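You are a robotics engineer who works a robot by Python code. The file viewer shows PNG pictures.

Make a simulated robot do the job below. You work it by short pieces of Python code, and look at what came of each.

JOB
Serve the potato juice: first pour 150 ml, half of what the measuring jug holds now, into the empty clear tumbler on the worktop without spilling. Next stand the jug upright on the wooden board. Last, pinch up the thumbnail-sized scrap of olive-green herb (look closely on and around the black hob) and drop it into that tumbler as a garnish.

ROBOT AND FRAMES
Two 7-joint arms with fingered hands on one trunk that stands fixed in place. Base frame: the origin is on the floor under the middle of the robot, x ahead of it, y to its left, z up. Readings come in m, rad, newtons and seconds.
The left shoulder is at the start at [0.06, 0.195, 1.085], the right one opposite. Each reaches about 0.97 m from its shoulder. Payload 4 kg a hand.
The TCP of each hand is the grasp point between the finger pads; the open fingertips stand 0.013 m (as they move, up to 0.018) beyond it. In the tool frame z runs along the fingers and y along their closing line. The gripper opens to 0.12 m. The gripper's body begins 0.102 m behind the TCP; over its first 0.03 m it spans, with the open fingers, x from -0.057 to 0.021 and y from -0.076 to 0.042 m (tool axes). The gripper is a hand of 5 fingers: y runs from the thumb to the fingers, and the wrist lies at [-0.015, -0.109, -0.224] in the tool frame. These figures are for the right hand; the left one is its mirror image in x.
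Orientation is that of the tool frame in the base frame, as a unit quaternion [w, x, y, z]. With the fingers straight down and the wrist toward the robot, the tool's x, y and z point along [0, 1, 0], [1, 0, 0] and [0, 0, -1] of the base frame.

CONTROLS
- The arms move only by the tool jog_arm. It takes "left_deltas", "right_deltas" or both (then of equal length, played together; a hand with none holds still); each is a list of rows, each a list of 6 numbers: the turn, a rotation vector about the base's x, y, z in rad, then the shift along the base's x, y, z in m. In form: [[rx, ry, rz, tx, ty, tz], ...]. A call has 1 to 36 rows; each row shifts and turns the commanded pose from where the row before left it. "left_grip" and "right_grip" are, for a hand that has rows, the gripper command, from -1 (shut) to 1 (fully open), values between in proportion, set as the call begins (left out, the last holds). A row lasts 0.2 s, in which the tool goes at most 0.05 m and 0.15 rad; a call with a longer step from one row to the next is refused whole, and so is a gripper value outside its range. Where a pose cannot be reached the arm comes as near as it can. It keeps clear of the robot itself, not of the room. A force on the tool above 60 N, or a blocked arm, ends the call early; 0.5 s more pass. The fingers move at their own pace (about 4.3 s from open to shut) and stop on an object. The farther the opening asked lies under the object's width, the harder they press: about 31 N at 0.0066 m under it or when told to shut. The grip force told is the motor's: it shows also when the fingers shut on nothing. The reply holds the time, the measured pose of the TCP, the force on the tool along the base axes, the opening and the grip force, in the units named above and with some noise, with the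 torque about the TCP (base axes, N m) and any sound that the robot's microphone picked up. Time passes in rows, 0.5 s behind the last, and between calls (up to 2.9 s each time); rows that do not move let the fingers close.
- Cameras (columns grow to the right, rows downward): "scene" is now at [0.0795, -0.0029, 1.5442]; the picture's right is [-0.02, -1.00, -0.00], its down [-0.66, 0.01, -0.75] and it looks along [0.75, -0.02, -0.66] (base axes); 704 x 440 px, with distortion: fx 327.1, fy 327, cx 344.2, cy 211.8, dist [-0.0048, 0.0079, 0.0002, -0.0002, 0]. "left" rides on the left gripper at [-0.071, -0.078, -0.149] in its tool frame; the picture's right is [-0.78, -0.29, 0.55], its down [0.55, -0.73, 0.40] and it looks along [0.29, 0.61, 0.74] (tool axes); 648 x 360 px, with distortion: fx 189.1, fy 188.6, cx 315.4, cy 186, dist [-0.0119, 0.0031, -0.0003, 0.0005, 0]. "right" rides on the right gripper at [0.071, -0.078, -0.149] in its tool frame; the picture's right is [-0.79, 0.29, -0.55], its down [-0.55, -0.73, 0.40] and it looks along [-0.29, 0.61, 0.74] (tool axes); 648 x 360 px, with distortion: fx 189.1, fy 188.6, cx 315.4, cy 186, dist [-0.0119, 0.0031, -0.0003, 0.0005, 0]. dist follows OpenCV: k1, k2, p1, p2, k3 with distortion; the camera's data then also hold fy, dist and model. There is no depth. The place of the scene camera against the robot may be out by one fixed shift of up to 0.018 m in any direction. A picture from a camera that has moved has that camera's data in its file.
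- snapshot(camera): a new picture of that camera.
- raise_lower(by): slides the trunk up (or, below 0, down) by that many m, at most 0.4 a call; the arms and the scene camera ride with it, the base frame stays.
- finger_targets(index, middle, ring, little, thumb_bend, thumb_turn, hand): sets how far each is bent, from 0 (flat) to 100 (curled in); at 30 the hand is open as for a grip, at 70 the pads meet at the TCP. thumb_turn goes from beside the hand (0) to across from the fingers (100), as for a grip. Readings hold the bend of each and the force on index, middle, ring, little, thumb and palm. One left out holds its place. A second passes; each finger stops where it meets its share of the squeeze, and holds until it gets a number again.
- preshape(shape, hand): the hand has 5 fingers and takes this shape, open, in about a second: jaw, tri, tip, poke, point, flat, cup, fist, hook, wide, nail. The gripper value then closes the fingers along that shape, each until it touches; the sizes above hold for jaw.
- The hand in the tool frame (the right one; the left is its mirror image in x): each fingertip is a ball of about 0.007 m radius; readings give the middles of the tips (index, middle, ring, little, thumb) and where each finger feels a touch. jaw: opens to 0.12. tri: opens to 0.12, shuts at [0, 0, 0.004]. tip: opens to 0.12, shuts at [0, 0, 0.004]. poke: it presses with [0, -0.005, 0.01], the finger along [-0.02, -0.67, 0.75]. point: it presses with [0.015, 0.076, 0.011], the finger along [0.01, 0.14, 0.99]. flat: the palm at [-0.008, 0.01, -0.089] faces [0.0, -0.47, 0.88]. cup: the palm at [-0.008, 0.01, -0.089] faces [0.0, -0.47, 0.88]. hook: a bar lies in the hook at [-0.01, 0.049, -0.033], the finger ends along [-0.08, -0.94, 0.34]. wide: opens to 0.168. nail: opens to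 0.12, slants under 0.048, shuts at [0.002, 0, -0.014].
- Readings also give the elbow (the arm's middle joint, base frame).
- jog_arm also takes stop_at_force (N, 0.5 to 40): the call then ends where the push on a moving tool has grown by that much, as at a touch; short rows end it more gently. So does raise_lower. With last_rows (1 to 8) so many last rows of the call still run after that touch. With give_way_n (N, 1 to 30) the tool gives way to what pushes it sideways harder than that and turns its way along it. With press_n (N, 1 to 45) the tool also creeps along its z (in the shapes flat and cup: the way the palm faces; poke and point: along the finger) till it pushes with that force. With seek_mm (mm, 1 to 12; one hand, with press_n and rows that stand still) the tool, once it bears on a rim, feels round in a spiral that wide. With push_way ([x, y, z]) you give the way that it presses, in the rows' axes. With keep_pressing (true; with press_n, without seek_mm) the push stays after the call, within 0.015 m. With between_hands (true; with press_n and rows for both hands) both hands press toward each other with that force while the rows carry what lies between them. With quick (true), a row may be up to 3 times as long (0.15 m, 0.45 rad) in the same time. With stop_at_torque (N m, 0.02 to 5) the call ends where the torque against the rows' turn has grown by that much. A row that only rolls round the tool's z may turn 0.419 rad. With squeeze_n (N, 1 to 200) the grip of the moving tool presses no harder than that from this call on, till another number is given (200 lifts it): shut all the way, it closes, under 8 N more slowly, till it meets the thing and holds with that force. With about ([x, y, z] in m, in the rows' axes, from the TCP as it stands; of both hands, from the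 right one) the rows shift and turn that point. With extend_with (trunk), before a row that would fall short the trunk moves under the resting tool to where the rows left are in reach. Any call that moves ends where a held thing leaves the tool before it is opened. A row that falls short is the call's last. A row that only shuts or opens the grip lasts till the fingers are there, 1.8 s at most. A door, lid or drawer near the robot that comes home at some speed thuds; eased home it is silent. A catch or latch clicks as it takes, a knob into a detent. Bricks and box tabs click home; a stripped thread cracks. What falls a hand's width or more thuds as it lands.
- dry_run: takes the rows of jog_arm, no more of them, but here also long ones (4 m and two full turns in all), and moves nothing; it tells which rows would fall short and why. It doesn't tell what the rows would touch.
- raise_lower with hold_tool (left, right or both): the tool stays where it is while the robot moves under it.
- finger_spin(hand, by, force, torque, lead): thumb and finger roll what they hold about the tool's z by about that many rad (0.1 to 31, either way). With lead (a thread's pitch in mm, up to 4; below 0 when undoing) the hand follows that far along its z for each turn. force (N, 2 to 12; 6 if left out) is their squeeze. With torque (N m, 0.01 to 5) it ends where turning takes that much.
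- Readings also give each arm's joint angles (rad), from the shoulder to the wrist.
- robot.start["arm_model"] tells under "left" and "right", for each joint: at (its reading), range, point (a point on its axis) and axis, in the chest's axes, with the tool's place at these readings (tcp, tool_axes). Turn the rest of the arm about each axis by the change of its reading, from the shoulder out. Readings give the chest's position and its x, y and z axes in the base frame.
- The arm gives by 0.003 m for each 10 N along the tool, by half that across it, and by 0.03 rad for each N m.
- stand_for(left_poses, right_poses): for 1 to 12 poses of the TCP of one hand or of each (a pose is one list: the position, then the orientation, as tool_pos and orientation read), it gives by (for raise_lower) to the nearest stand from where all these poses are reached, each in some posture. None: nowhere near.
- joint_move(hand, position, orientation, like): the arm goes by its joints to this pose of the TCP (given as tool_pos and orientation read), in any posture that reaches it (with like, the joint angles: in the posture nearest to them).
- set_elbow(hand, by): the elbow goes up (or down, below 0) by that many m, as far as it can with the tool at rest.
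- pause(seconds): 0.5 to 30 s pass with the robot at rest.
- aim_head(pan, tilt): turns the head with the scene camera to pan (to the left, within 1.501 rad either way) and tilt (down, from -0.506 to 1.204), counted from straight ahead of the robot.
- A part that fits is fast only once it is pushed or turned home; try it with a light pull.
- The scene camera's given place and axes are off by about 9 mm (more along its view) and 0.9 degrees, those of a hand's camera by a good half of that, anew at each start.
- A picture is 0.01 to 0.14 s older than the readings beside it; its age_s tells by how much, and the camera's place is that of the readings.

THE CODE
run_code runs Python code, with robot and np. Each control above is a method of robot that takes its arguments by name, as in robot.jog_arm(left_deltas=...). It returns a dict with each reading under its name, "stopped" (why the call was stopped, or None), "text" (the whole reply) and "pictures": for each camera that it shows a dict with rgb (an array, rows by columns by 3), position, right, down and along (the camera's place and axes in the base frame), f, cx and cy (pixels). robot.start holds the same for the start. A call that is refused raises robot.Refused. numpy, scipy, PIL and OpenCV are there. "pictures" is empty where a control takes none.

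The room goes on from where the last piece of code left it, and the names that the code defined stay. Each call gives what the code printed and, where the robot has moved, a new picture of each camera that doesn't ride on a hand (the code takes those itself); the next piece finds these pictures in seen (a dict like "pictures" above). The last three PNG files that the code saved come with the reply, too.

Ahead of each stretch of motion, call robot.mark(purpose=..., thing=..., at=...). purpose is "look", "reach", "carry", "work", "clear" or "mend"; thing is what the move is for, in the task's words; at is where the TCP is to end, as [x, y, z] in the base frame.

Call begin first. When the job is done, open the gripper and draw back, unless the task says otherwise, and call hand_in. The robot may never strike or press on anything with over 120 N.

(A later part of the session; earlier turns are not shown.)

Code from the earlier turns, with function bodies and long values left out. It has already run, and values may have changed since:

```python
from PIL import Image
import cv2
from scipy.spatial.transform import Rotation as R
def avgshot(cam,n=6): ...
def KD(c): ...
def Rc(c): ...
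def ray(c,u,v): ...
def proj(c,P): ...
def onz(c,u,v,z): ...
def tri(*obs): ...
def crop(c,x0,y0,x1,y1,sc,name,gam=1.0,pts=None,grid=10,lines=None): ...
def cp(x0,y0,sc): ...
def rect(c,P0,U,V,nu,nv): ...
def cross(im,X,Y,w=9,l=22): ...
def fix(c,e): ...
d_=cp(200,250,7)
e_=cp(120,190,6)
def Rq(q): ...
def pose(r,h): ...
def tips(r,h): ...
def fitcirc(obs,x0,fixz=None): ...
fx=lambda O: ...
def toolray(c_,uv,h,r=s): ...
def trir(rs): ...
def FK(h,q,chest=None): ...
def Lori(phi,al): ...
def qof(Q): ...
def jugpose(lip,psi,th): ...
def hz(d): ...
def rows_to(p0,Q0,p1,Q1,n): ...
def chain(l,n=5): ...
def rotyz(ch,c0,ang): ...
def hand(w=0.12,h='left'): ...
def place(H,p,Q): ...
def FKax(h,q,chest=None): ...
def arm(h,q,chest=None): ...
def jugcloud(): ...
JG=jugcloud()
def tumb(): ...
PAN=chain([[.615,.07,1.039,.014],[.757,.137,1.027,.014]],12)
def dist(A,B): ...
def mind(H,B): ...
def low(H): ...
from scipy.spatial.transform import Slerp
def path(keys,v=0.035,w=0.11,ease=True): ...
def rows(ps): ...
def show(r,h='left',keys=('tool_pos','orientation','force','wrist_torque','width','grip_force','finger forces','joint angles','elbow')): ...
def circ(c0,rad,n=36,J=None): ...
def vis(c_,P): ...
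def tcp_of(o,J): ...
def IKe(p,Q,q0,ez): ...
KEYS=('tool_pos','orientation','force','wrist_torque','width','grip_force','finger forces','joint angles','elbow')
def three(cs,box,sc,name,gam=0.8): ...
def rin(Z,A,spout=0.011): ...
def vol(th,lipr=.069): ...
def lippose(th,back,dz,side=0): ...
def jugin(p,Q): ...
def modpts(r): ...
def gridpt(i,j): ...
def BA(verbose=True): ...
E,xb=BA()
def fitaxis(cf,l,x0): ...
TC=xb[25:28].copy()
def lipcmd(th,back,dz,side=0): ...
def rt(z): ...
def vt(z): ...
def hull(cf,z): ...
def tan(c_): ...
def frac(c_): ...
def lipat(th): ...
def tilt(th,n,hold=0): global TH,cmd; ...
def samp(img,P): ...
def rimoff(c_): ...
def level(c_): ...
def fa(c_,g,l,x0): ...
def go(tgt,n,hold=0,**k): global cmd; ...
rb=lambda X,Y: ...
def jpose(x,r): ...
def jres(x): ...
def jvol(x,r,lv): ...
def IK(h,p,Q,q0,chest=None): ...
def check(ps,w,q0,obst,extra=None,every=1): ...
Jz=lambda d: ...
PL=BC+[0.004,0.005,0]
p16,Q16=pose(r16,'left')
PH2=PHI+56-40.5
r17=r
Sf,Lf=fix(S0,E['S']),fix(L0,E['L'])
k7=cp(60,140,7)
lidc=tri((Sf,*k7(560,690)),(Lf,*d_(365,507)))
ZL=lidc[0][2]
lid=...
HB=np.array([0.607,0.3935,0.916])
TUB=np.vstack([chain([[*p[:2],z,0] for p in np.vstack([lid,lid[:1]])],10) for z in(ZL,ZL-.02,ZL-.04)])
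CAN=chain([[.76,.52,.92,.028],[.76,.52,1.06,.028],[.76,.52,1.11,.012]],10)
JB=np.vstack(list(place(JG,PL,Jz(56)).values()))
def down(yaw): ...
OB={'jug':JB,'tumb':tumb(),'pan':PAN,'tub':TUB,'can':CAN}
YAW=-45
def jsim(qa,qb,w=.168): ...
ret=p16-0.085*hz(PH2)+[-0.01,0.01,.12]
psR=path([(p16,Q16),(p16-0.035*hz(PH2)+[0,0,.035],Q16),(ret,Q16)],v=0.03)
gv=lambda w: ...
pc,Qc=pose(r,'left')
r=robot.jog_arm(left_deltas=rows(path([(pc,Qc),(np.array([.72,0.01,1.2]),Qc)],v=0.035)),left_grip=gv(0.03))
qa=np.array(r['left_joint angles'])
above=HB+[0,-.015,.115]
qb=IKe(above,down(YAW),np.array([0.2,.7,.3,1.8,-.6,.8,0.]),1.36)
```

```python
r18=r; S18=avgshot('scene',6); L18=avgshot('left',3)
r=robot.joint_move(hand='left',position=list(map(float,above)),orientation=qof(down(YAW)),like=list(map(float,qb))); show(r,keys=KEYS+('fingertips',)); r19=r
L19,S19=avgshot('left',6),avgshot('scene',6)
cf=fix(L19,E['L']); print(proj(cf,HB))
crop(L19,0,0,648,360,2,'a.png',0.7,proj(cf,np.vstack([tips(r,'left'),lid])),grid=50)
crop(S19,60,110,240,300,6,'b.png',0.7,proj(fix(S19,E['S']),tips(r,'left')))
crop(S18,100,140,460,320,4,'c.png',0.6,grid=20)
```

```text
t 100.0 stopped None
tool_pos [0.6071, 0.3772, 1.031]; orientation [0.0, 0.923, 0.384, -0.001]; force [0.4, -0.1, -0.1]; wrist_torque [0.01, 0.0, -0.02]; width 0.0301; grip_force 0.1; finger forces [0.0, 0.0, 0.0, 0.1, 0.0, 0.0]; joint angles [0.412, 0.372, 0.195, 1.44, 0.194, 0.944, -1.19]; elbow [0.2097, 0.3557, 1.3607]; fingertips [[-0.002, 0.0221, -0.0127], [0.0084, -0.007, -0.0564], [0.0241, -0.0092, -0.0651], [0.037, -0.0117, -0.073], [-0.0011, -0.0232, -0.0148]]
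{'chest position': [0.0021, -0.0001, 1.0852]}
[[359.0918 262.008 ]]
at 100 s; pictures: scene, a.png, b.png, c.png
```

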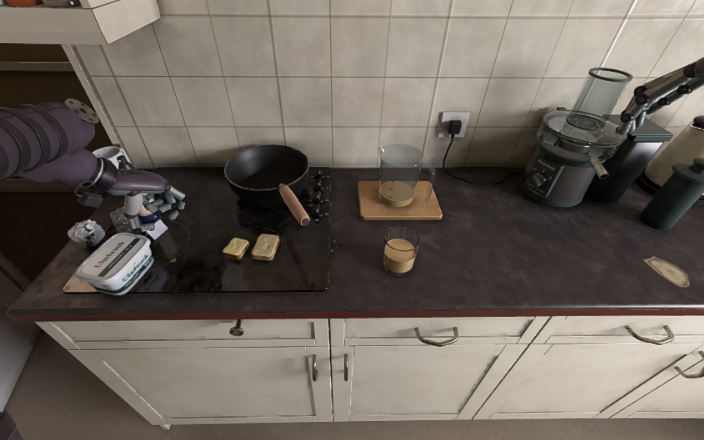

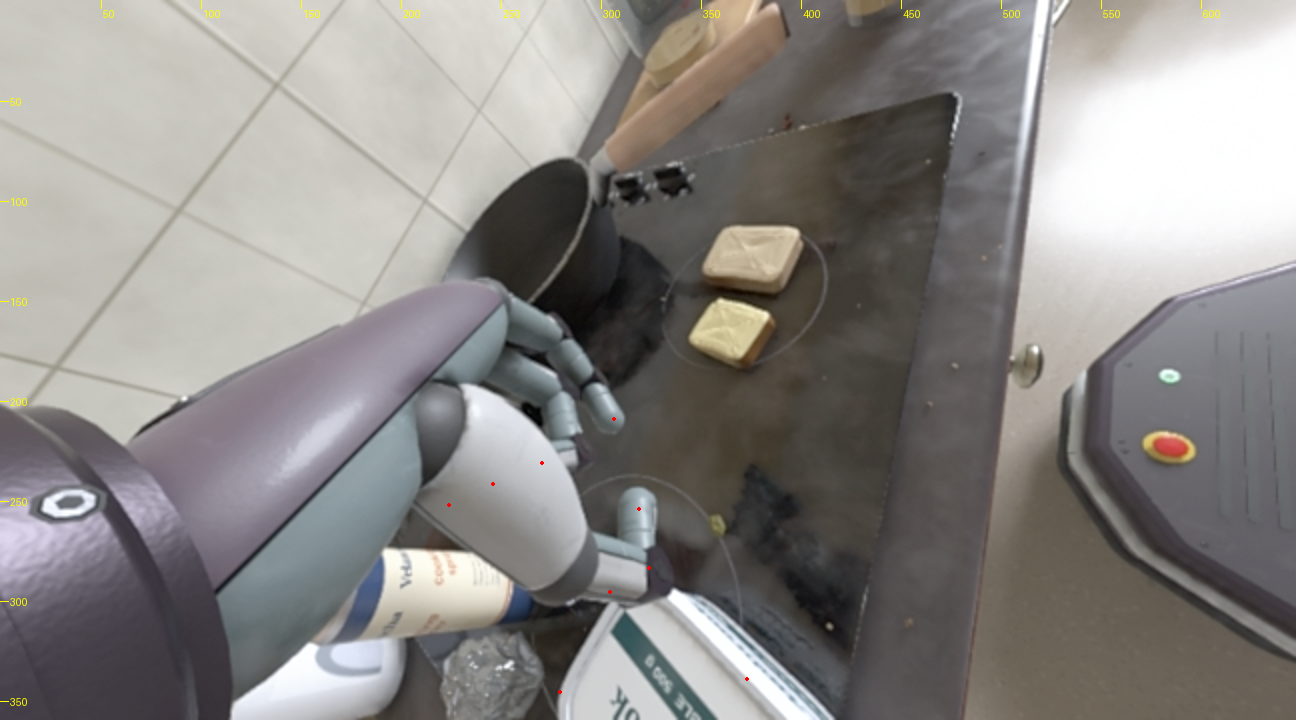

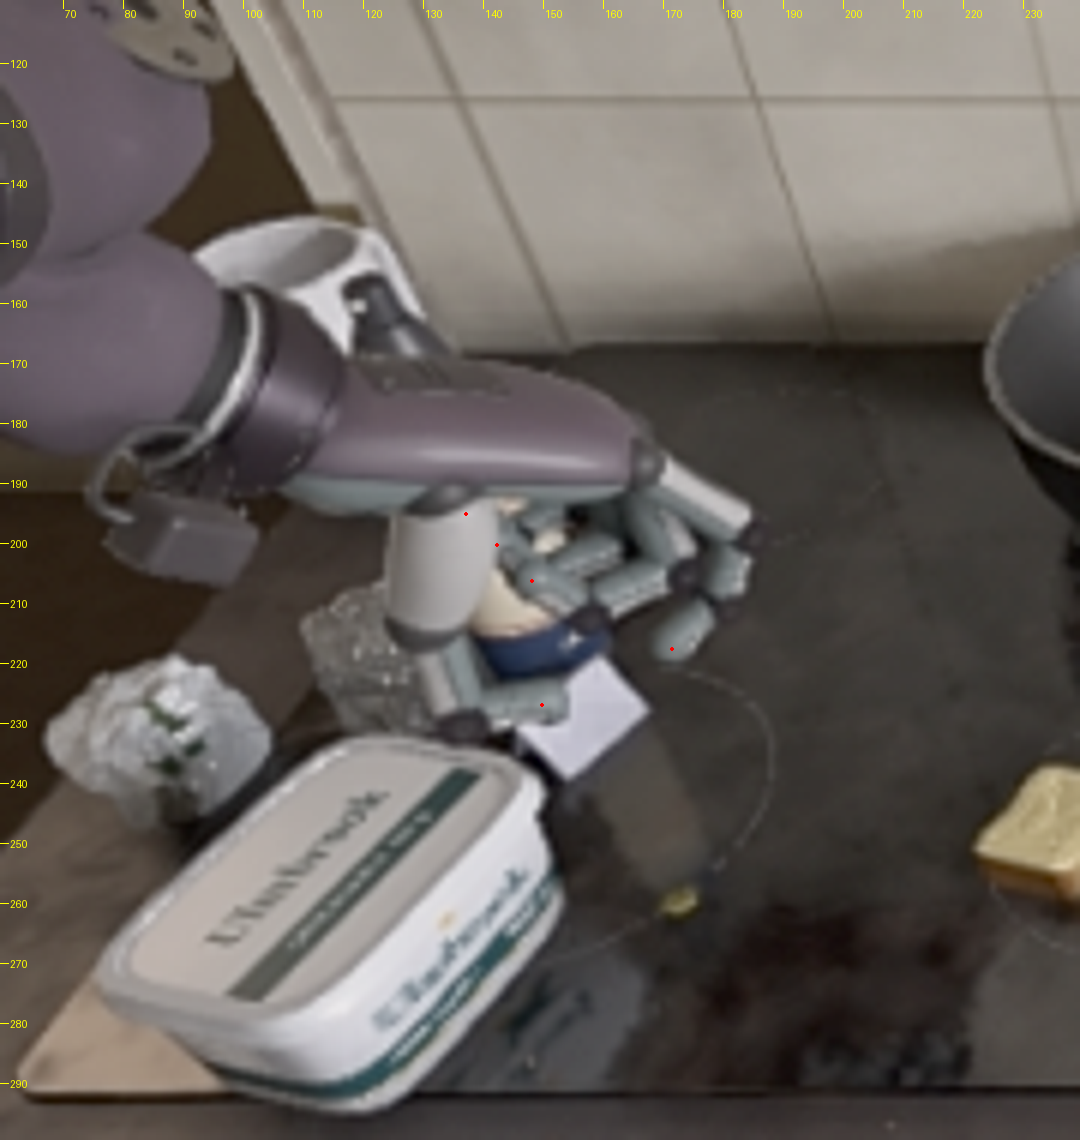

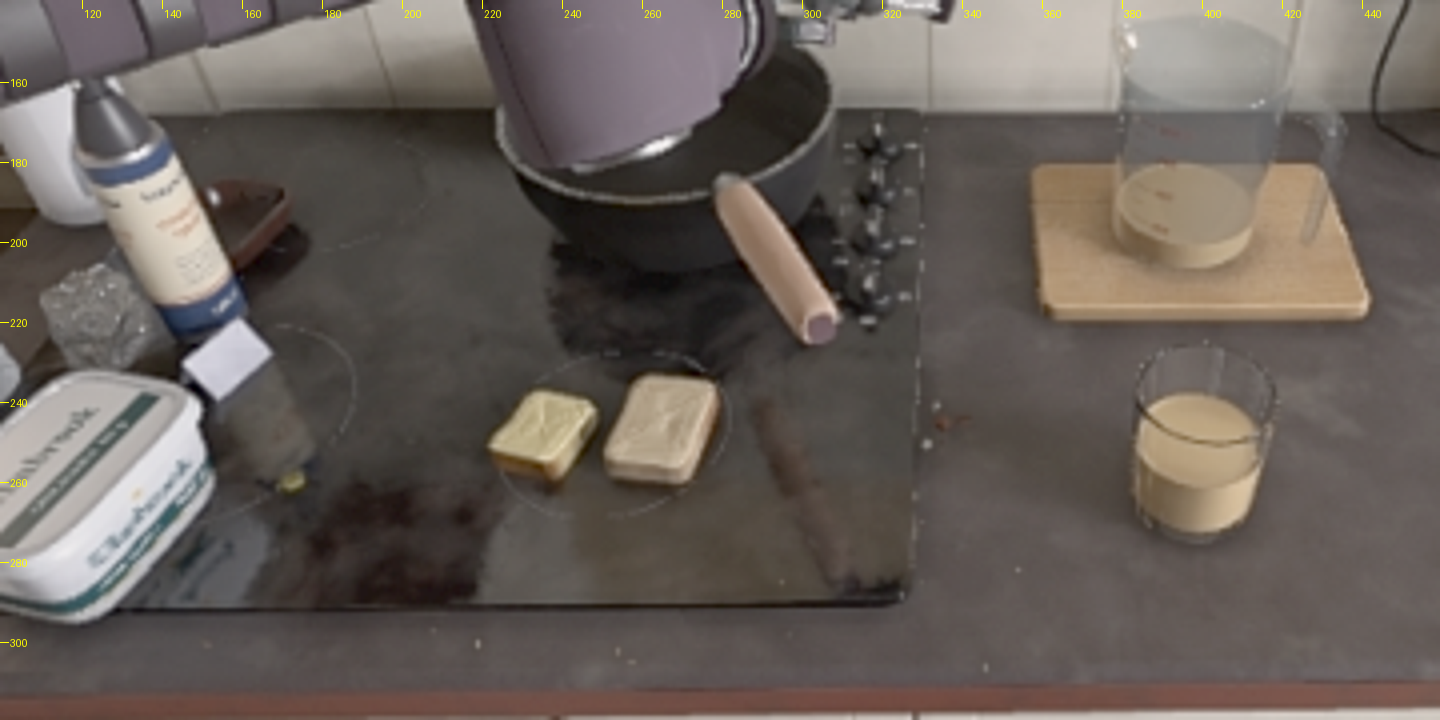

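```python
S19f,L19f=fix(S19,E['S']),fix(L19,E['L'])
m6=cp(60,110,6); m2=cp(0,0,2)
for n,p,q in[('tIP',(462,718),(642,575)),('tMCP',(422,628),(562,562)),('ttip',(542,703),(638,509)),('iPIP',(742,530),(552,332)),('iDIP',(717,598),(583,378)),('mPIP',(682,575),(560,392)),('mDIP',(590,615),(568,447))]:
    print(n,*trir([toolray(S19f,m6(*p),'left',r19),toolray(L19f,m2(*q),'left',r19)]))
crop(L19,340,244,376,280,24,'a.png',0.7,grid=5)
crop(L19,270,230,440,360,7,'b.png',0.9)
top=lambda c_,z:rect(c_,[HB[0]+.03,HB[1]+.03,z],[0,-.00015,0],[-.00015,0,0],400,400)
Image.fromarray(((np.hstack([top(c_,.92) for c_ in(S19f,L19f,Lf)])/255)**.7*255).astype(np.uint8)).save('c.png')
```

```text
tIP [-0.0027 -0.0466 -0.0216] [np.float64(0.0007), np.float64(0.0007)]
tMCP [-0.0043 -0.043  -0.0602] [np.float64(0.0), np.float64(0.0)]
ttip [ 0.0007 -0.023  -0.0153] [np.float64(0.0002), np.float64(0.0002)]
iPIP [ 0.003   0.0595 -0.0472] [np.float64(0.0001), np.float64(0.0001)]
iDIP [-0.0004  0.044  -0.0239] [np.float64(0.0011), np.float64(0.0011)]
mPIP [-0.0102  0.0382 -0.0322] [np.float64(0.0007), np.float64(0.0007)]
mDIP [-0.01    0.0058 -0.0346] [np.float64(0.0019), np.float64(0.0019)]
at 100 s; pictures: a.png, b.png, c.png
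```

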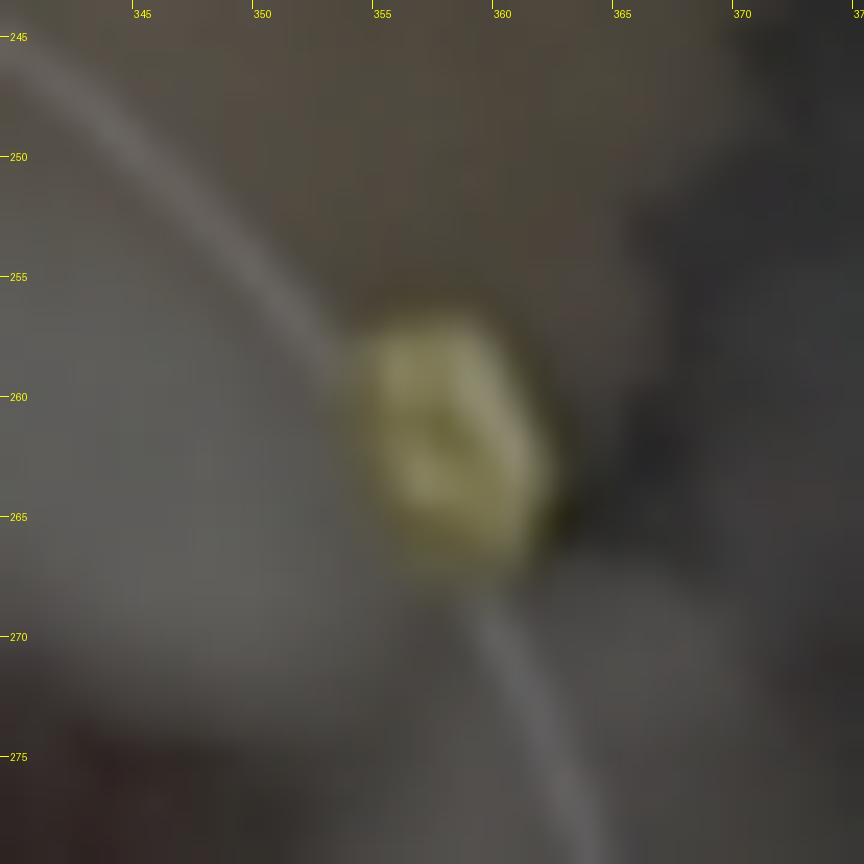

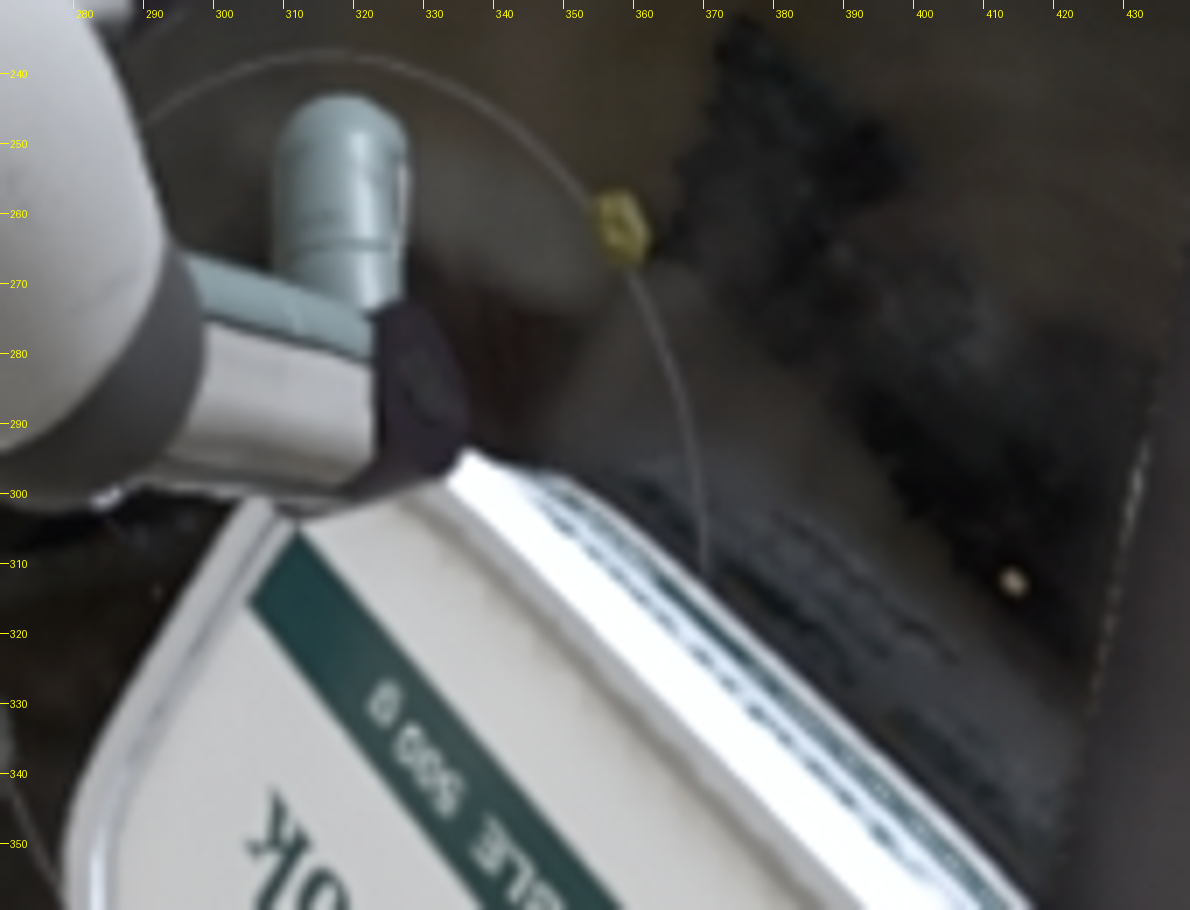

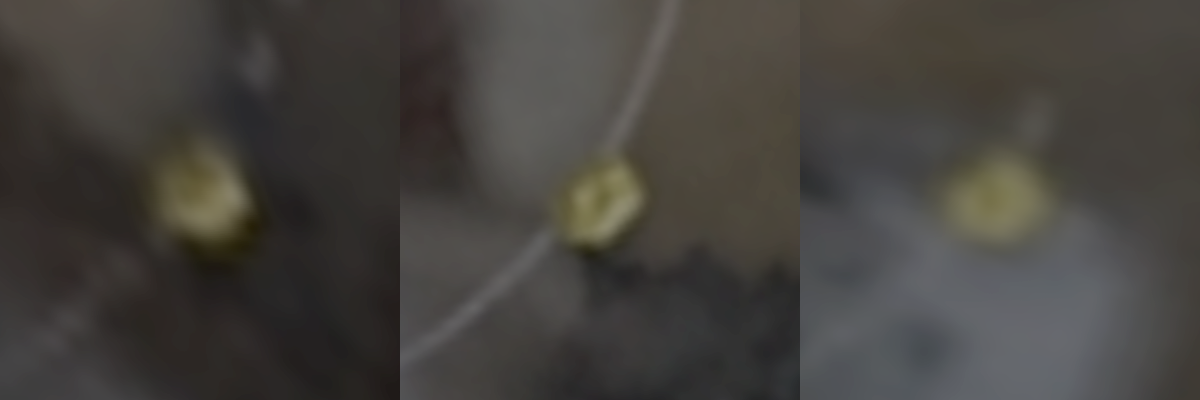

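```python
n7=cp(270,230,7)
ring=fitcirc([(L19f,[n7(*p) for p in[(160,112),(240,66),(330,53),(420,72),(500,117),(570,185),(645,310),(685,410),(704,520)]]),(S19f,[m6(*p) for p in[(680,670),(735,690),(768,730),(770,785),(745,835),(715,868),(620,932),(580,950)]])],[.66,.46,.916,.08]); print(ring); ZH=ring[0][2]
hb=tri((S19f,172.4,259.6),(L19f,358.1,262.1),(Lf,*d_(614,463))); print(hb)
st=tri((L19f,*n7(298,530)),(Sf,*k7(560,690)),(Lf,*d_(365,507))); print(st)
print('lid edge',[onz(L19f,*n7(*p),st[0][2]-.002) for p in[(448,483),(650,690),(865,905),(243,502),(150,645),(75,790)]])
print('bottom',[onz(L19f,*n7(*p),ZH+.003) for p in[(565,478),(780,670),(1028,905)]])
def nailhand():
    H=hand(.03,'right')
    H['index']=chain([[.014,.028,-.091,.013],[.003,.0595,-.047,.0095],[0,.044,-.024,.008],[.002,.022,-.013,.007]])
    H['thumb']=chain([[.003,-.024,-.1085,.015],[-.001,-.035,-.085,.017],[-.004,-.043,-.060,.012],[-.003,-.0466,-.0216,.011],[.001,-.023,-.015,.008]])
    H['middle']=chain([[-.011,.034,-.083,.013],[-.01,.038,-.032,.009],[-.01,.006,-.035,.008],[-.008,-.007,-.056,.007]])
    H['ring']=chain([[-.031,.031,-.087,.013],[-.03,.033,-.038,.009],[-.027,.002,-.044,.008],[-.024,-.009,-.065,.007]])
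    H['little']=chain([[-.046,.024,-.095,.012],[-.048,.024,-.05,.009],[-.043,.001,-.053,.008],[-.037,-.012,-.073,.007]])
    return {k:v*[-1,1,1,1] for k,v in H.items()}
NH=nailhand(); TIP=np.array([-.0015,-.0005,-.014])
TUB=np.vstack([chain([[*p[:2],z,0] for p in np.vstack([lid,lid[:1]])],14)*[1,1,1,0]+[dx,dy,0,0] for z,dx,dy in((ZL,0,0),(ZL-.01,0,0),(ZL-.02,-.003,.005),(ZL-.035,-.004,.007),(ZL-.05,-.005,.009),(ZL-.065,-.006,.011))])
for lean in(0,8,15):
  for yaw in(-50,-40,-30,-20,-10):
    Q=down(yaw)*R.from_euler('y',lean,degrees=True); p=np.array([*hb[0][:2],ZH+.007])-Q.apply(TIP); H=place(NH,p,Q)
    print(lean,yaw,{k:round(dist(v,TUB)*1000) for k,v in H.items() if k in('thumb','little','ring','palm','wrist')},low(H))
```

```text
(array([0.6604, 0.4683, 0.9194, 0.0888]), np.float64(0.0004366772281082578))
(array([0.6068, 0.3936, 0.9212]), [0.0005, 0.0005, 0.0003])
(array([0.617 , 0.4503, 0.9845]), [0.0008, 0.0005, 0.0005])
lid edge [array([0.596 , 0.4334, 0.9825]), array([0.5609, 0.4422, 0.9825]), array([0.532 , 0.449 , 0.9825]), array([0.6282, 0.452 , 0.9825]), array([0.6359, 0.4776, 0.9825]), array([0.6401, 0.5014, 0.9825])]
bottom [array([0.6024, 0.4384, 0.9224]), array([0.5597, 0.4478, 0.9224]), array([0.5212, 0.4577, 0.9224])]
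0 -50 {'ring': 6, 'little': 5, 'thumb': -8, 'palm': 29, 'wrist': 37} index:8
0 -40 {'ring': 2, 'little': -1, 'thumb': -2, 'palm': 27, 'wrist': 36} index:8
0 -30 {'ring': -1, 'little': -5, 'thumb': 4, 'palm': 22, 'wrist': 36} index:8
0 -20 {'ring': -2, 'little': -5, 'thumb': 11, 'palm': 19, 'wrist': 37} index:8
0 -10 {'ring': -1, 'little': -6, 'thumb': 17, 'palm': 13, 'wrist': 39} index:8
8 -50 {'ring': 7, 'little': 5, 'thumb': -3, 'palm': 32, 'wrist': 37} index:8
8 -40 {'ring': 5, 'little': 1, 'thumb': 4, 'palm': 31, 'wrist': 38} index:8
8 -30 {'ring': 4, 'little': -4, 'thumb': 11, 'palm': 28, 'wrist': 40} index:8
8 -20 {'ring': 3, 'little': -5, 'thumb': 18, 'palm': 25, 'wrist': 43} index:8
8 -10 {'ring': 3, 'little': -5, 'thumb': 26, 'palm': 21, 'wrist': 47} index:8
15 -50 {'ring': 10, 'little': 6, 'thumb': 0, 'palm': 36, 'wrist': 38} index:8
15 -40 {'ring': 10, 'little': 3, 'thumb': 7, 'palm': 34, 'wrist': 41} index:8
15 -30 {'ring': 9, 'little': 0, 'thumb': 15, 'palm': 32, 'wrist': 45} index:8
15 -20 {'ring': 8, 'little': -4, 'thumb': 23, 'palm': 30, 'wrist': 49} index:8
15 -10 {'ring': 7, 'little': -6, 'thumb': 31, 'palm': 27, 'wrist': 54} index:8
at 100 s; pictures: none, as the robot has not moved
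```

```python
def topv(c_,z):
    im=rect(c_,[.66,.52,z],[0,-.00025,0],[-.00025,0,0],480,680).copy()
    for k in range(0,680,40): cv2.line(im,(0,k),(8,k),(255,255,0)); cv2.putText(im,f"{.66-k*.00025:.2f}",(10,k+4),0,.35,(255,0,0))
    for k in range(0,480,40): cv2.line(im,(k,0),(k,8),(255,255,0)); cv2.putText(im,f"{.52-k*.00025:.2f}",(k-12,20),0,.35,(255,255,0))
    for p in lid: cv2.circle(im,(int((.52-p[1])/.00025),int((.66-p[0])/.00025)),2,(255,0,0),-1)
    return im
Image.fromarray(np.hstack([topv(c_,.9845) for c_ in(Sf,L19f,Lf)])).save('a.png')
```

```text
at 100 s; pictures: a.png
```

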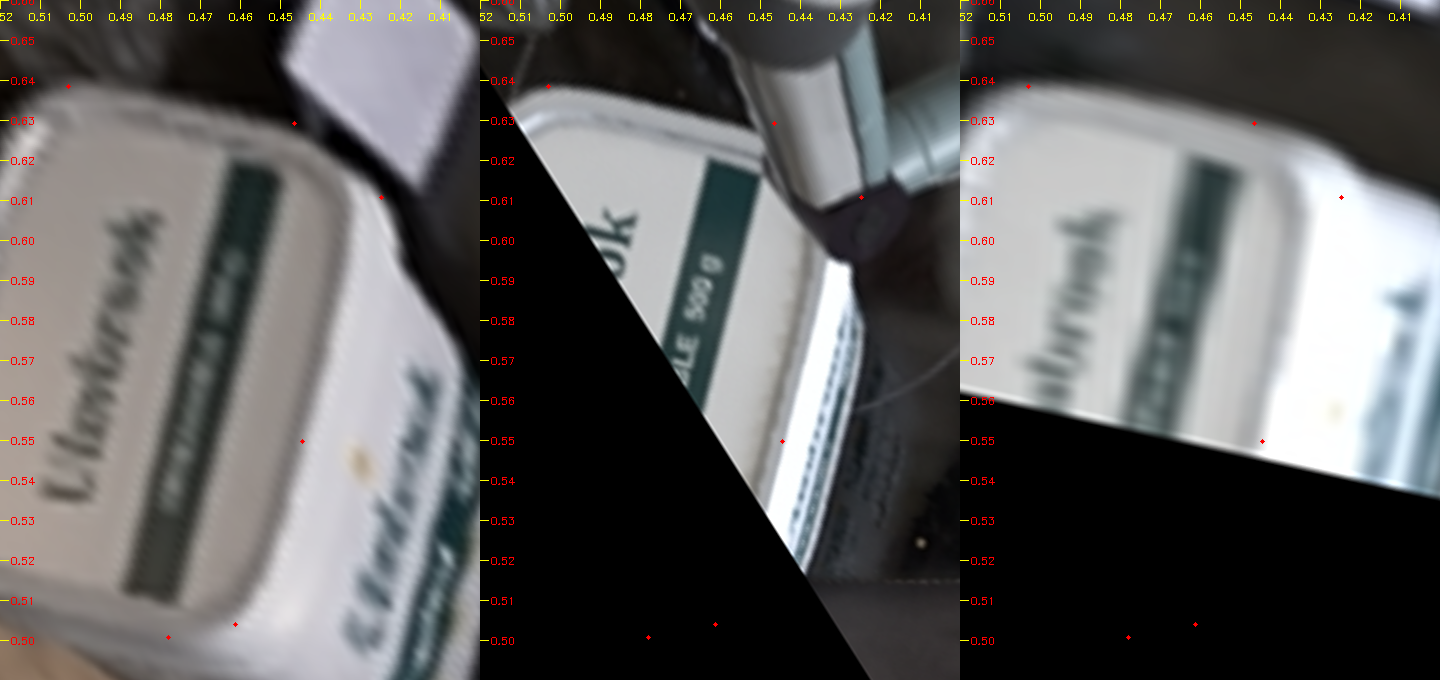

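```python
lid=np.array([[.639,.503],[.628,.452],[.624,.439],[.617,.432],[.607,.430],[.596,.432],[.561,.441],[.515,.452],[.5,.475],[.515,.53],[.532,.541]]); lid=np.c_[lid,np.full(len(lid),ZL)]
TUB=np.vstack([chain([[*p[:2],z,0] for p in np.vstack([lid,lid[:1]])],12)+[dx,dy,0,0] for z,dx,dy in((ZL+.001,0,0),(ZL-.005,0,0),(ZL-.01,0,0),(ZL-.02,-.002,.003),(ZL-.03,-.003,.004),(ZL-.04,-.003,.005),(ZL-.05,-.004,.006),(ZL-.062,-.005,.007))])
ZH=0.9185; HC=np.array([*hb[0][:2],ZH])
for lean in(0,10,16):
  for yaw in(-45,-38,-30):
    Q=down(yaw)*R.from_euler('y',lean,degrees=True); p=HC+[0,0,.007]-Q.apply(TIP); H=place(NH,p,Q)
    print(lean,yaw,{k:round(dist(v,TUB)*1000) for k,v in H.items() if k in('thumb','little','ring','palm','wrist','cam')})
Qh=down(-38)*R.from_euler('y',14,degrees=True)
def hp(d): return (HC+[0,0,.007]+np.array(d)-Qh.apply(TIP),Qh)
ps=path([pose(r19,'left'),hp([0,-.022,.07]),hp([0,-.008,.022])],v=0.016,w=0.06)
for p,Q in ps+[hp([0,-.002,.012]),hp([0,0,.006]),hp([0,0,0])]: print(p.round(3),mind(place(NH,p,Q),TUB))
```

```text
0 -45 {'ring': 8, 'little': 1, 'thumb': -3, 'palm': 26, 'wrist': 34, 'cam': 78}
0 -38 {'ring': 6, 'little': -3, 'thumb': 1, 'palm': 24, 'wrist': 34, 'cam': 85}
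0 -30 {'ring': 4, 'little': -6, 'thumb': 6, 'palm': 20, 'wrist': 34, 'cam': 95}
10 -45 {'ring': 13, 'little': 5, 'thumb': 2, 'palm': 33, 'wrist': 37, 'cam': 81}
10 -38 {'ring': 12, 'little': 3, 'thumb': 7, 'palm': 31, 'wrist': 38, 'cam': 91}
10 -30 {'ring': 11, 'little': 0, 'thumb': 13, 'palm': 28, 'wrist': 40, 'cam': 103}
16 -45 {'ring': 16, 'little': 9, 'thumb': 3, 'palm': 37, 'wrist': 38, 'cam': 84}
16 -38 {'ring': 16, 'little': 7, 'thumb': 8, 'palm': 35, 'wrist': 41, 'cam': 95}
16 -30 {'ring': 15, 'little': 5, 'thumb': 14, 'palm': 34, 'wrist': 44, 'cam': 108}
[0.607 0.377 1.031] thumb:60
[0.607 0.377 1.028] thumb:58
[0.608 0.376 1.022] thumb:54
[0.609 0.376 1.013] thumb:47
[0.61  0.375 1.003] thumb:39
[0.61  0.375 0.991] thumb:33
[0.61  0.375 0.979] thumb:27
[0.61  0.378 0.966] thumb:21
[0.61  0.383 0.951] thumb:17
[0.61  0.387 0.94 ] thumb:15
[0.61  0.389 0.934] thumb:14
[0.61  0.395 0.924] thumb:9
[0.61  0.397 0.918] little:6
[0.61  0.397 0.912] little:6
at 100 s; pictures: none, as the robot has not moved
```

```python
Qh=down(-37)*R.from_euler('y',18,degrees=True)
cmd=(above,down(YAW)); tgt=hp([0.001,-.005,.016])
ps=path([cmd,hp([0,-.022,.07]),tgt],v=0.016,w=0.06)
print([mind(place(NH,p,Q),TUB) for p,Q in ps+[hp([.001,-.001,0])]])
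robot.mark(purpose='reach',thing='scrap of olive-green herb',at=list(map(float,hp([0,0,0])[0])))
r=robot.jog_arm(left_deltas=rows(ps),left_grip=gv(0.026)); cmd=tgt; show(r,keys=KEYS+('fingertips',)); r20=r
print(tgt[0],tips(r,'left')[[0,4]],tips(r,'left')[[0,4]].mean(0))
L20,S20=avgshot('left',5),avgshot('scene',5); L20f,S20f=fix(L20,E['L']),fix(S20,E['S'])
crop(L20,260,170,380,310,7,'a.png',0.7,proj(L20f,np.vstack([tips(r,'left'),hb[0]])))
crop(S20,100,180,230,300,8,'b.png',0.7,proj(S20f,np.vstack([tips(r,'left'),hb[0]])))
```

```text
['thumb:60', 'thumb:59', 'thumb:57', 'thumb:52', 'thumb:47', 'thumb:41', 'thumb:35', 'thumb:31', 'thumb:25', 'thumb:21', 'thumb:16', 'thumb:14', 'thumb:12', 'little:9']
t 102.7 stopped None
tool_pos [0.6128, 0.3918, 0.9295]; orientation [-0.069, 0.884, 0.44, 0.14]; force [-0.1, 0.0, 0.6]; wrist_torque [0.03, 0.03, 0.04]; width 0.0249; grip_force 0.0; finger forces [0.1, 0.1, 0.0, 0.0, 0.0, 0.0]; joint angles [0.389, 0.358, 0.145, 1.84, 0.077, 0.26, -1.215]; elbow [0.2075, 0.3541, 1.3643]; fingertips [[-0.0011, 0.0197, -0.0128], [0.0084, -0.0064, -0.0564], [0.0235, -0.0095, -0.0659], [0.037, -0.0117, -0.073], [-0.0005, -0.0212, -0.014]]
{"left joints allow a turn about the tool's z of": [2.967, -4.189], 'chest position': [0.002, -0.0001, 1.0852]}
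[0.6117 0.3929 0.9286] [[0.6255 0.3759 0.9414]
 [0.593  0.4008 0.9426]] [0.6092 0.3884 0.942 ]
at 103 s; pictures: scene, a.png, b.png
```

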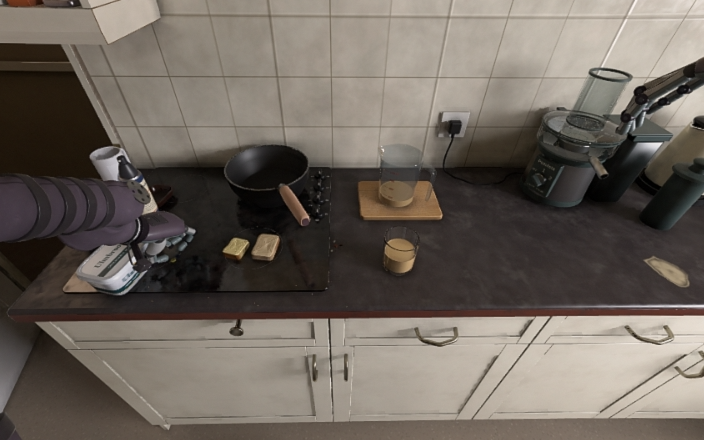

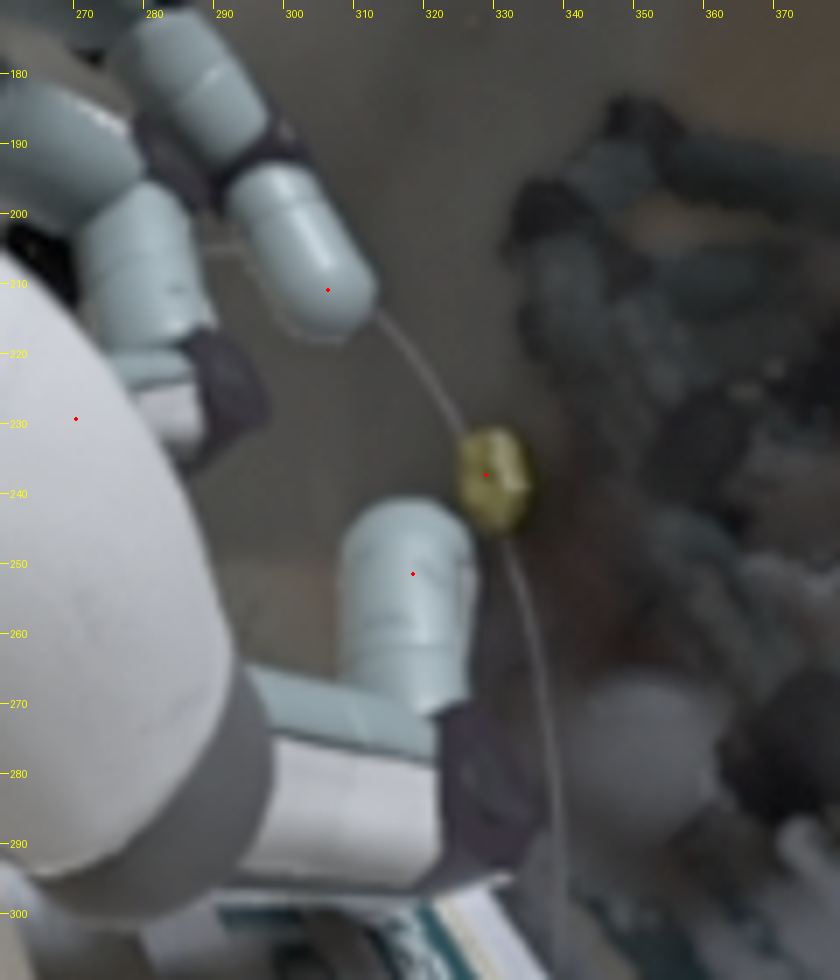

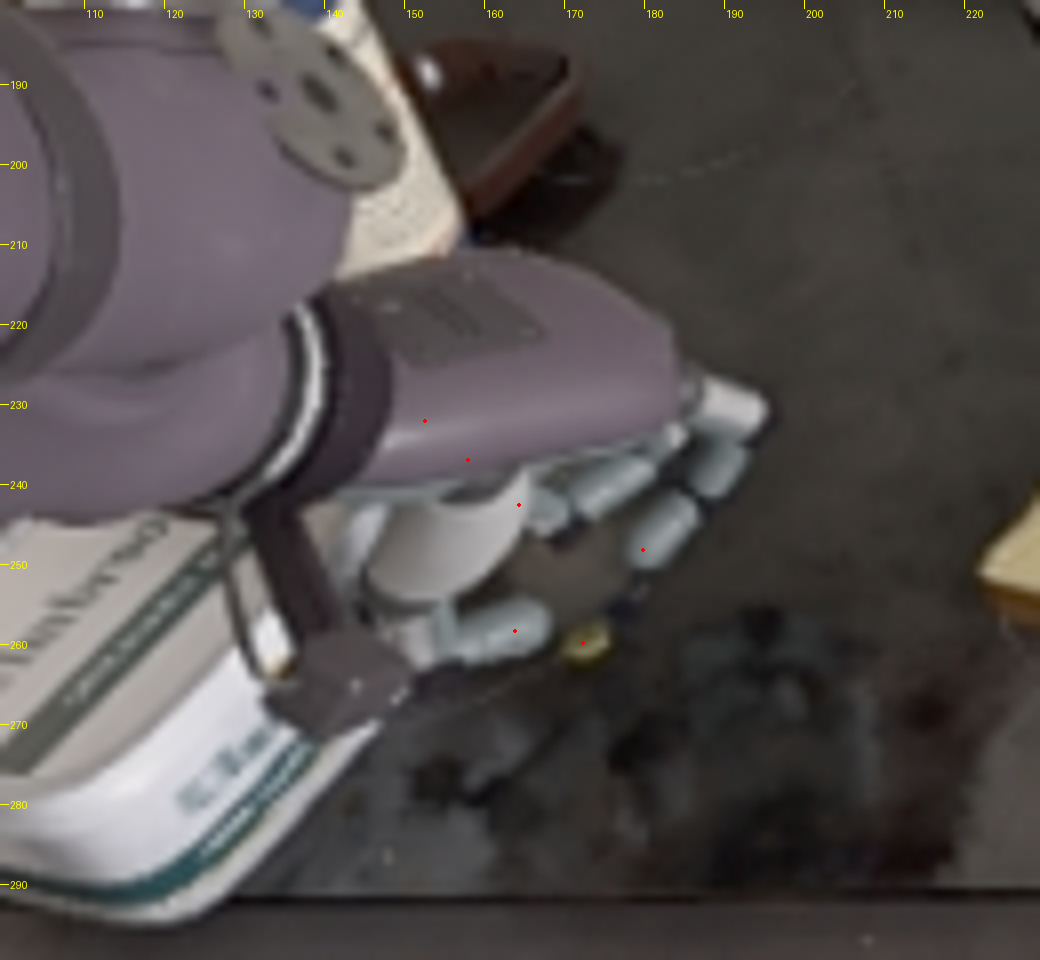

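```python
hb2=tri((S20f,172.6,259.6),(L19f,358.1,262.1),(L20f,*cp(260,170,7)(495,481))); print(hb2)
midp=tips(r20,'left')[[0,4]].mean(0); d=hb2[0]-midp; print(d)
rw=[[0,0,0,float(d[0]/3),float(d[1]/3),-.003]]*3+[[0,0,0,0,0,-.0012]]*12
r=robot.jog_arm(left_deltas=rw,stop_at_force=2.5); show(r,keys=KEYS+('fingertips',)); r21=r
print(tips(r,'left')[[0,4]],tips(r,'left')[[0,4]].mean(0))
L21,S21=avgshot('left',5),avgshot('scene',5); L21f,S21f=fix(L21,E['L']),fix(S21,E['S'])
crop(L21,260,170,380,310,7,'a.png',0.7,proj(L21f,np.vstack([tips(r,'left'),hb[0]])))
crop(S21,100,180,230,300,8,'b.png',0.7,proj(S21f,np.vstack([tips(r,'left'),hb[0]])))
```

```text
(array([0.607 , 0.3939, 0.9201]), [0.0011, 0.0003, 0.0009])
[-0.0023  0.0056 -0.0219]
t 105.6 stopped stopped in row 12 (left hand): the force on the tool changed by as much as was asked; the commanded pose now lies on the row's line, as far along as the tool got
tool_pos [0.6088, 0.3971, 0.9121]; orientation [-0.069, 0.884, 0.44, 0.139]; force [0.1, -0.7, -0.6]; wrist_torque [0.01, -0.02, 0.01]; width 0.0272; grip_force 0.1; finger forces [0.1, 0.0, 0.0, 0.1, 0.2, 0.0]; joint angles [0.438, 0.382, 0.176, 1.845, 0.094, 0.236, -1.26]; elbow [0.2134, 0.3617, 1.3563]; fingertips [[-0.0011, 0.0197, -0.0128], [0.0084, -0.0064, -0.0564], [0.0235, -0.0095, -0.0659], [0.037, -0.0117, -0.073], [0.0005, -0.0218, -0.0146]]
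{"left joints allow a turn about the tool's z of": [2.967, -6.283], 'chest position': [0.002, -0.0001, 1.0851]}
[[0.6215 0.3813 0.924 ]
 [0.589  0.4071 0.9261]] [0.6053 0.3942 0.925 ]
at 106 s; pictures: scene, a.png, b.png
```

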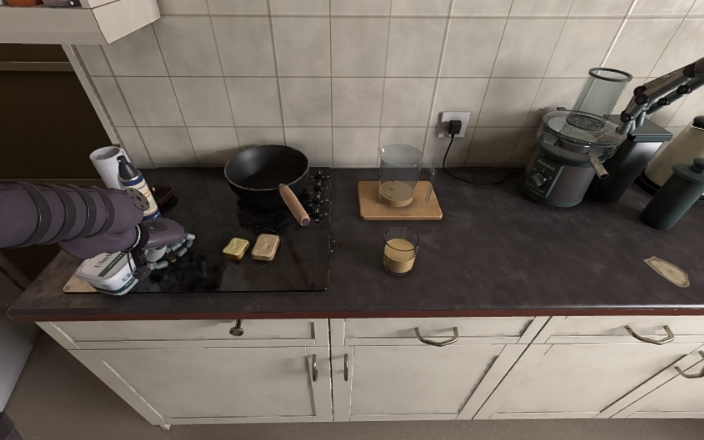

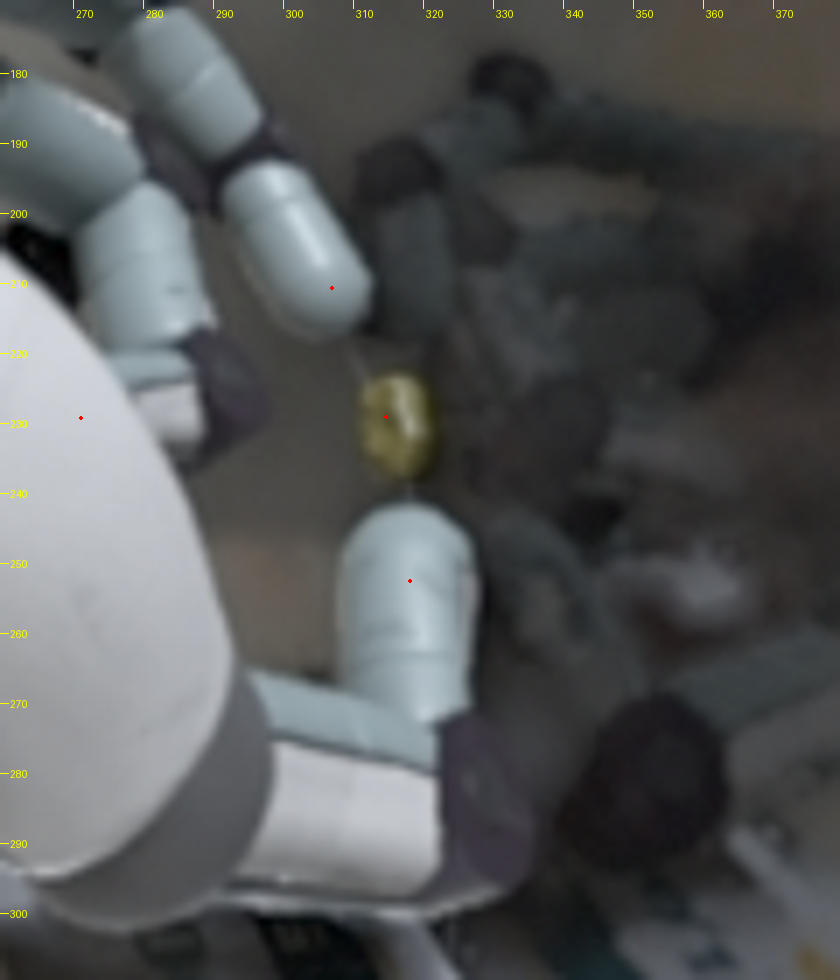

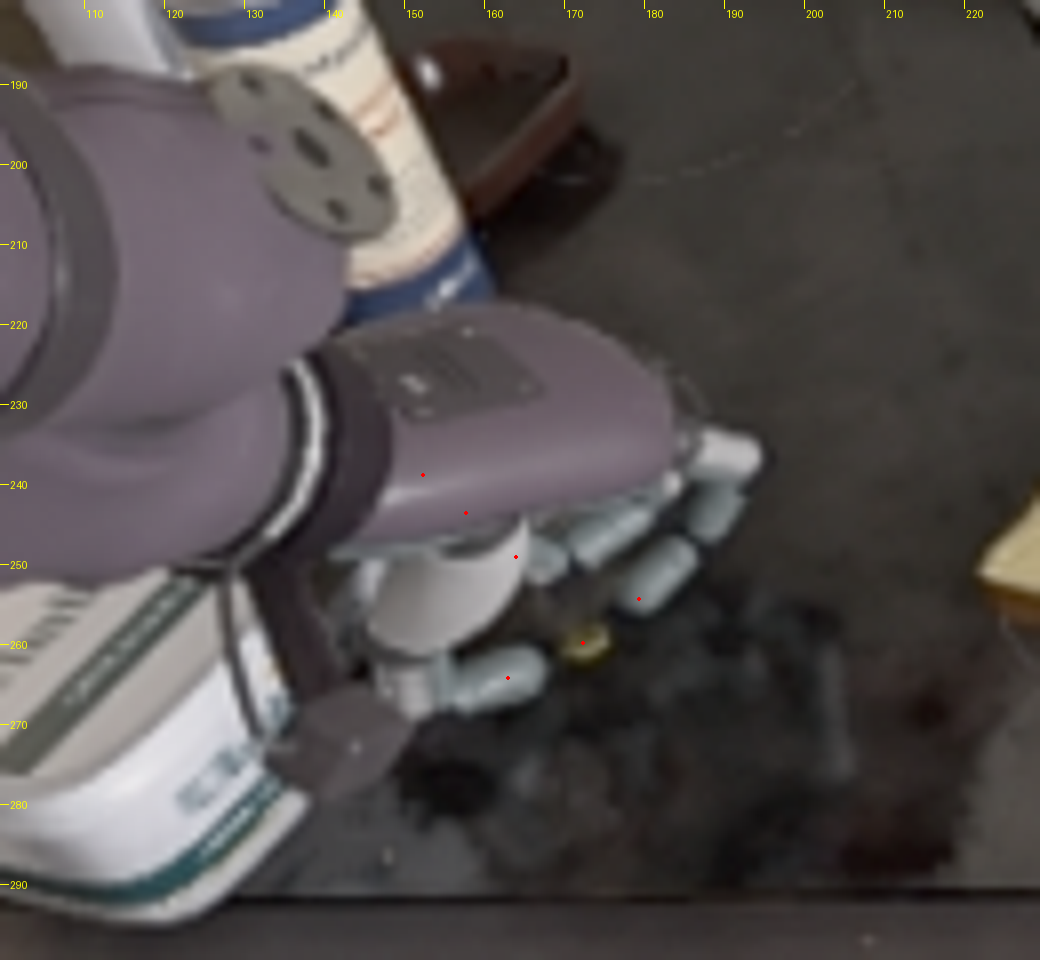

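```python
r=robot.jog_arm(left_deltas=[[0,0,0,.0004,-.0003,0]]+[[0.]*6]*3,press_n=3,push_way=[0,0,-1]); show(r,keys=KEYS+('fingertips',))
La=avgshot('left',1)
r=robot.jog_arm(left_deltas=[[0.]*6]*8,left_grip=-1,squeeze_n=5,press_n=3,push_way=[0,0,-1]); show(r,keys=KEYS+('fingertips',)); r22=r
L22,S22=avgshot('left',4),avgshot('scene',4)
three([La,L22],(270,180,360,290),7,'a.png',0.7)
crop(S22,100,180,230,300,8,'b.png',0.7)
```

```text
t 106.7 stopped None
tool_pos [0.61, 0.3977, 0.9122]; orientation [-0.069, 0.884, 0.44, 0.141]; force [0.6, 0.6, 3.4]; wrist_torque [-0.03, 0.0, 0.0]; width 0.0264; grip_force 0.1; finger forces [2.8, 0.0, 0.0, 0.0, 0.6, 0.0]; joint angles [0.44, 0.386, 0.178, 1.843, 0.094, 0.232, -1.26]; elbow [0.2139, 0.3604, 1.3589]; fingertips [[-0.0011, 0.0197, -0.0128], [0.0084, -0.0064, -0.0564], [0.0235, -0.0095, -0.0659], [0.037, -0.0117, -0.073], [0.0005, -0.0218, -0.0146]]
{'left_mean force': [-0.05, 0.35, 2.82], 'left_touch': [[-0.0039, 0.016, -0.0058], None, None, None, [-0.006, -0.0156, -0.0073]], "left joints allow a turn about the tool's z of": [2.967, -6.283], 'chest position': [0.0018, -0.0002, 1.0852]}
t 109.6 stopped None
tool_pos [0.6094, 0.3979, 0.9117]; orientation [-0.068, 0.884, 0.441, 0.14]; force [0.4, 0.9, 3.6]; wrist_torque [-0.04, 0.02, -0.02]; width 0.0079; grip_force 4.7; finger forces [7.4, 0.1, 0.0, 0.0, 6.6, 0.0]; joint angles [0.438, 0.384, 0.176, 1.841, 0.093, 0.236, -1.258]; elbow [0.2139, 0.3604, 1.3589]; fingertips [[-0.0025, 0.0105, -0.0123], [0.0078, -0.0044, -0.0684], [0.0244, -0.0072, -0.0764], [0.0368, -0.008, -0.0814], [-0.0008, -0.0133, -0.0147]]
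{'left_mean force': [0.07, 0.34, 3.3], 'left_touch': [[-0.0015, 0.0046, -0.0084], None, None, None, [-0.0026, -0.0066, -0.0086]], "left joints allow a turn about the tool's z of": [2.967, -6.283], 'chest position': [0.0018, -0.0002, 1.0852]}
at 110 s; pictures: scene, a.png, b.png
```

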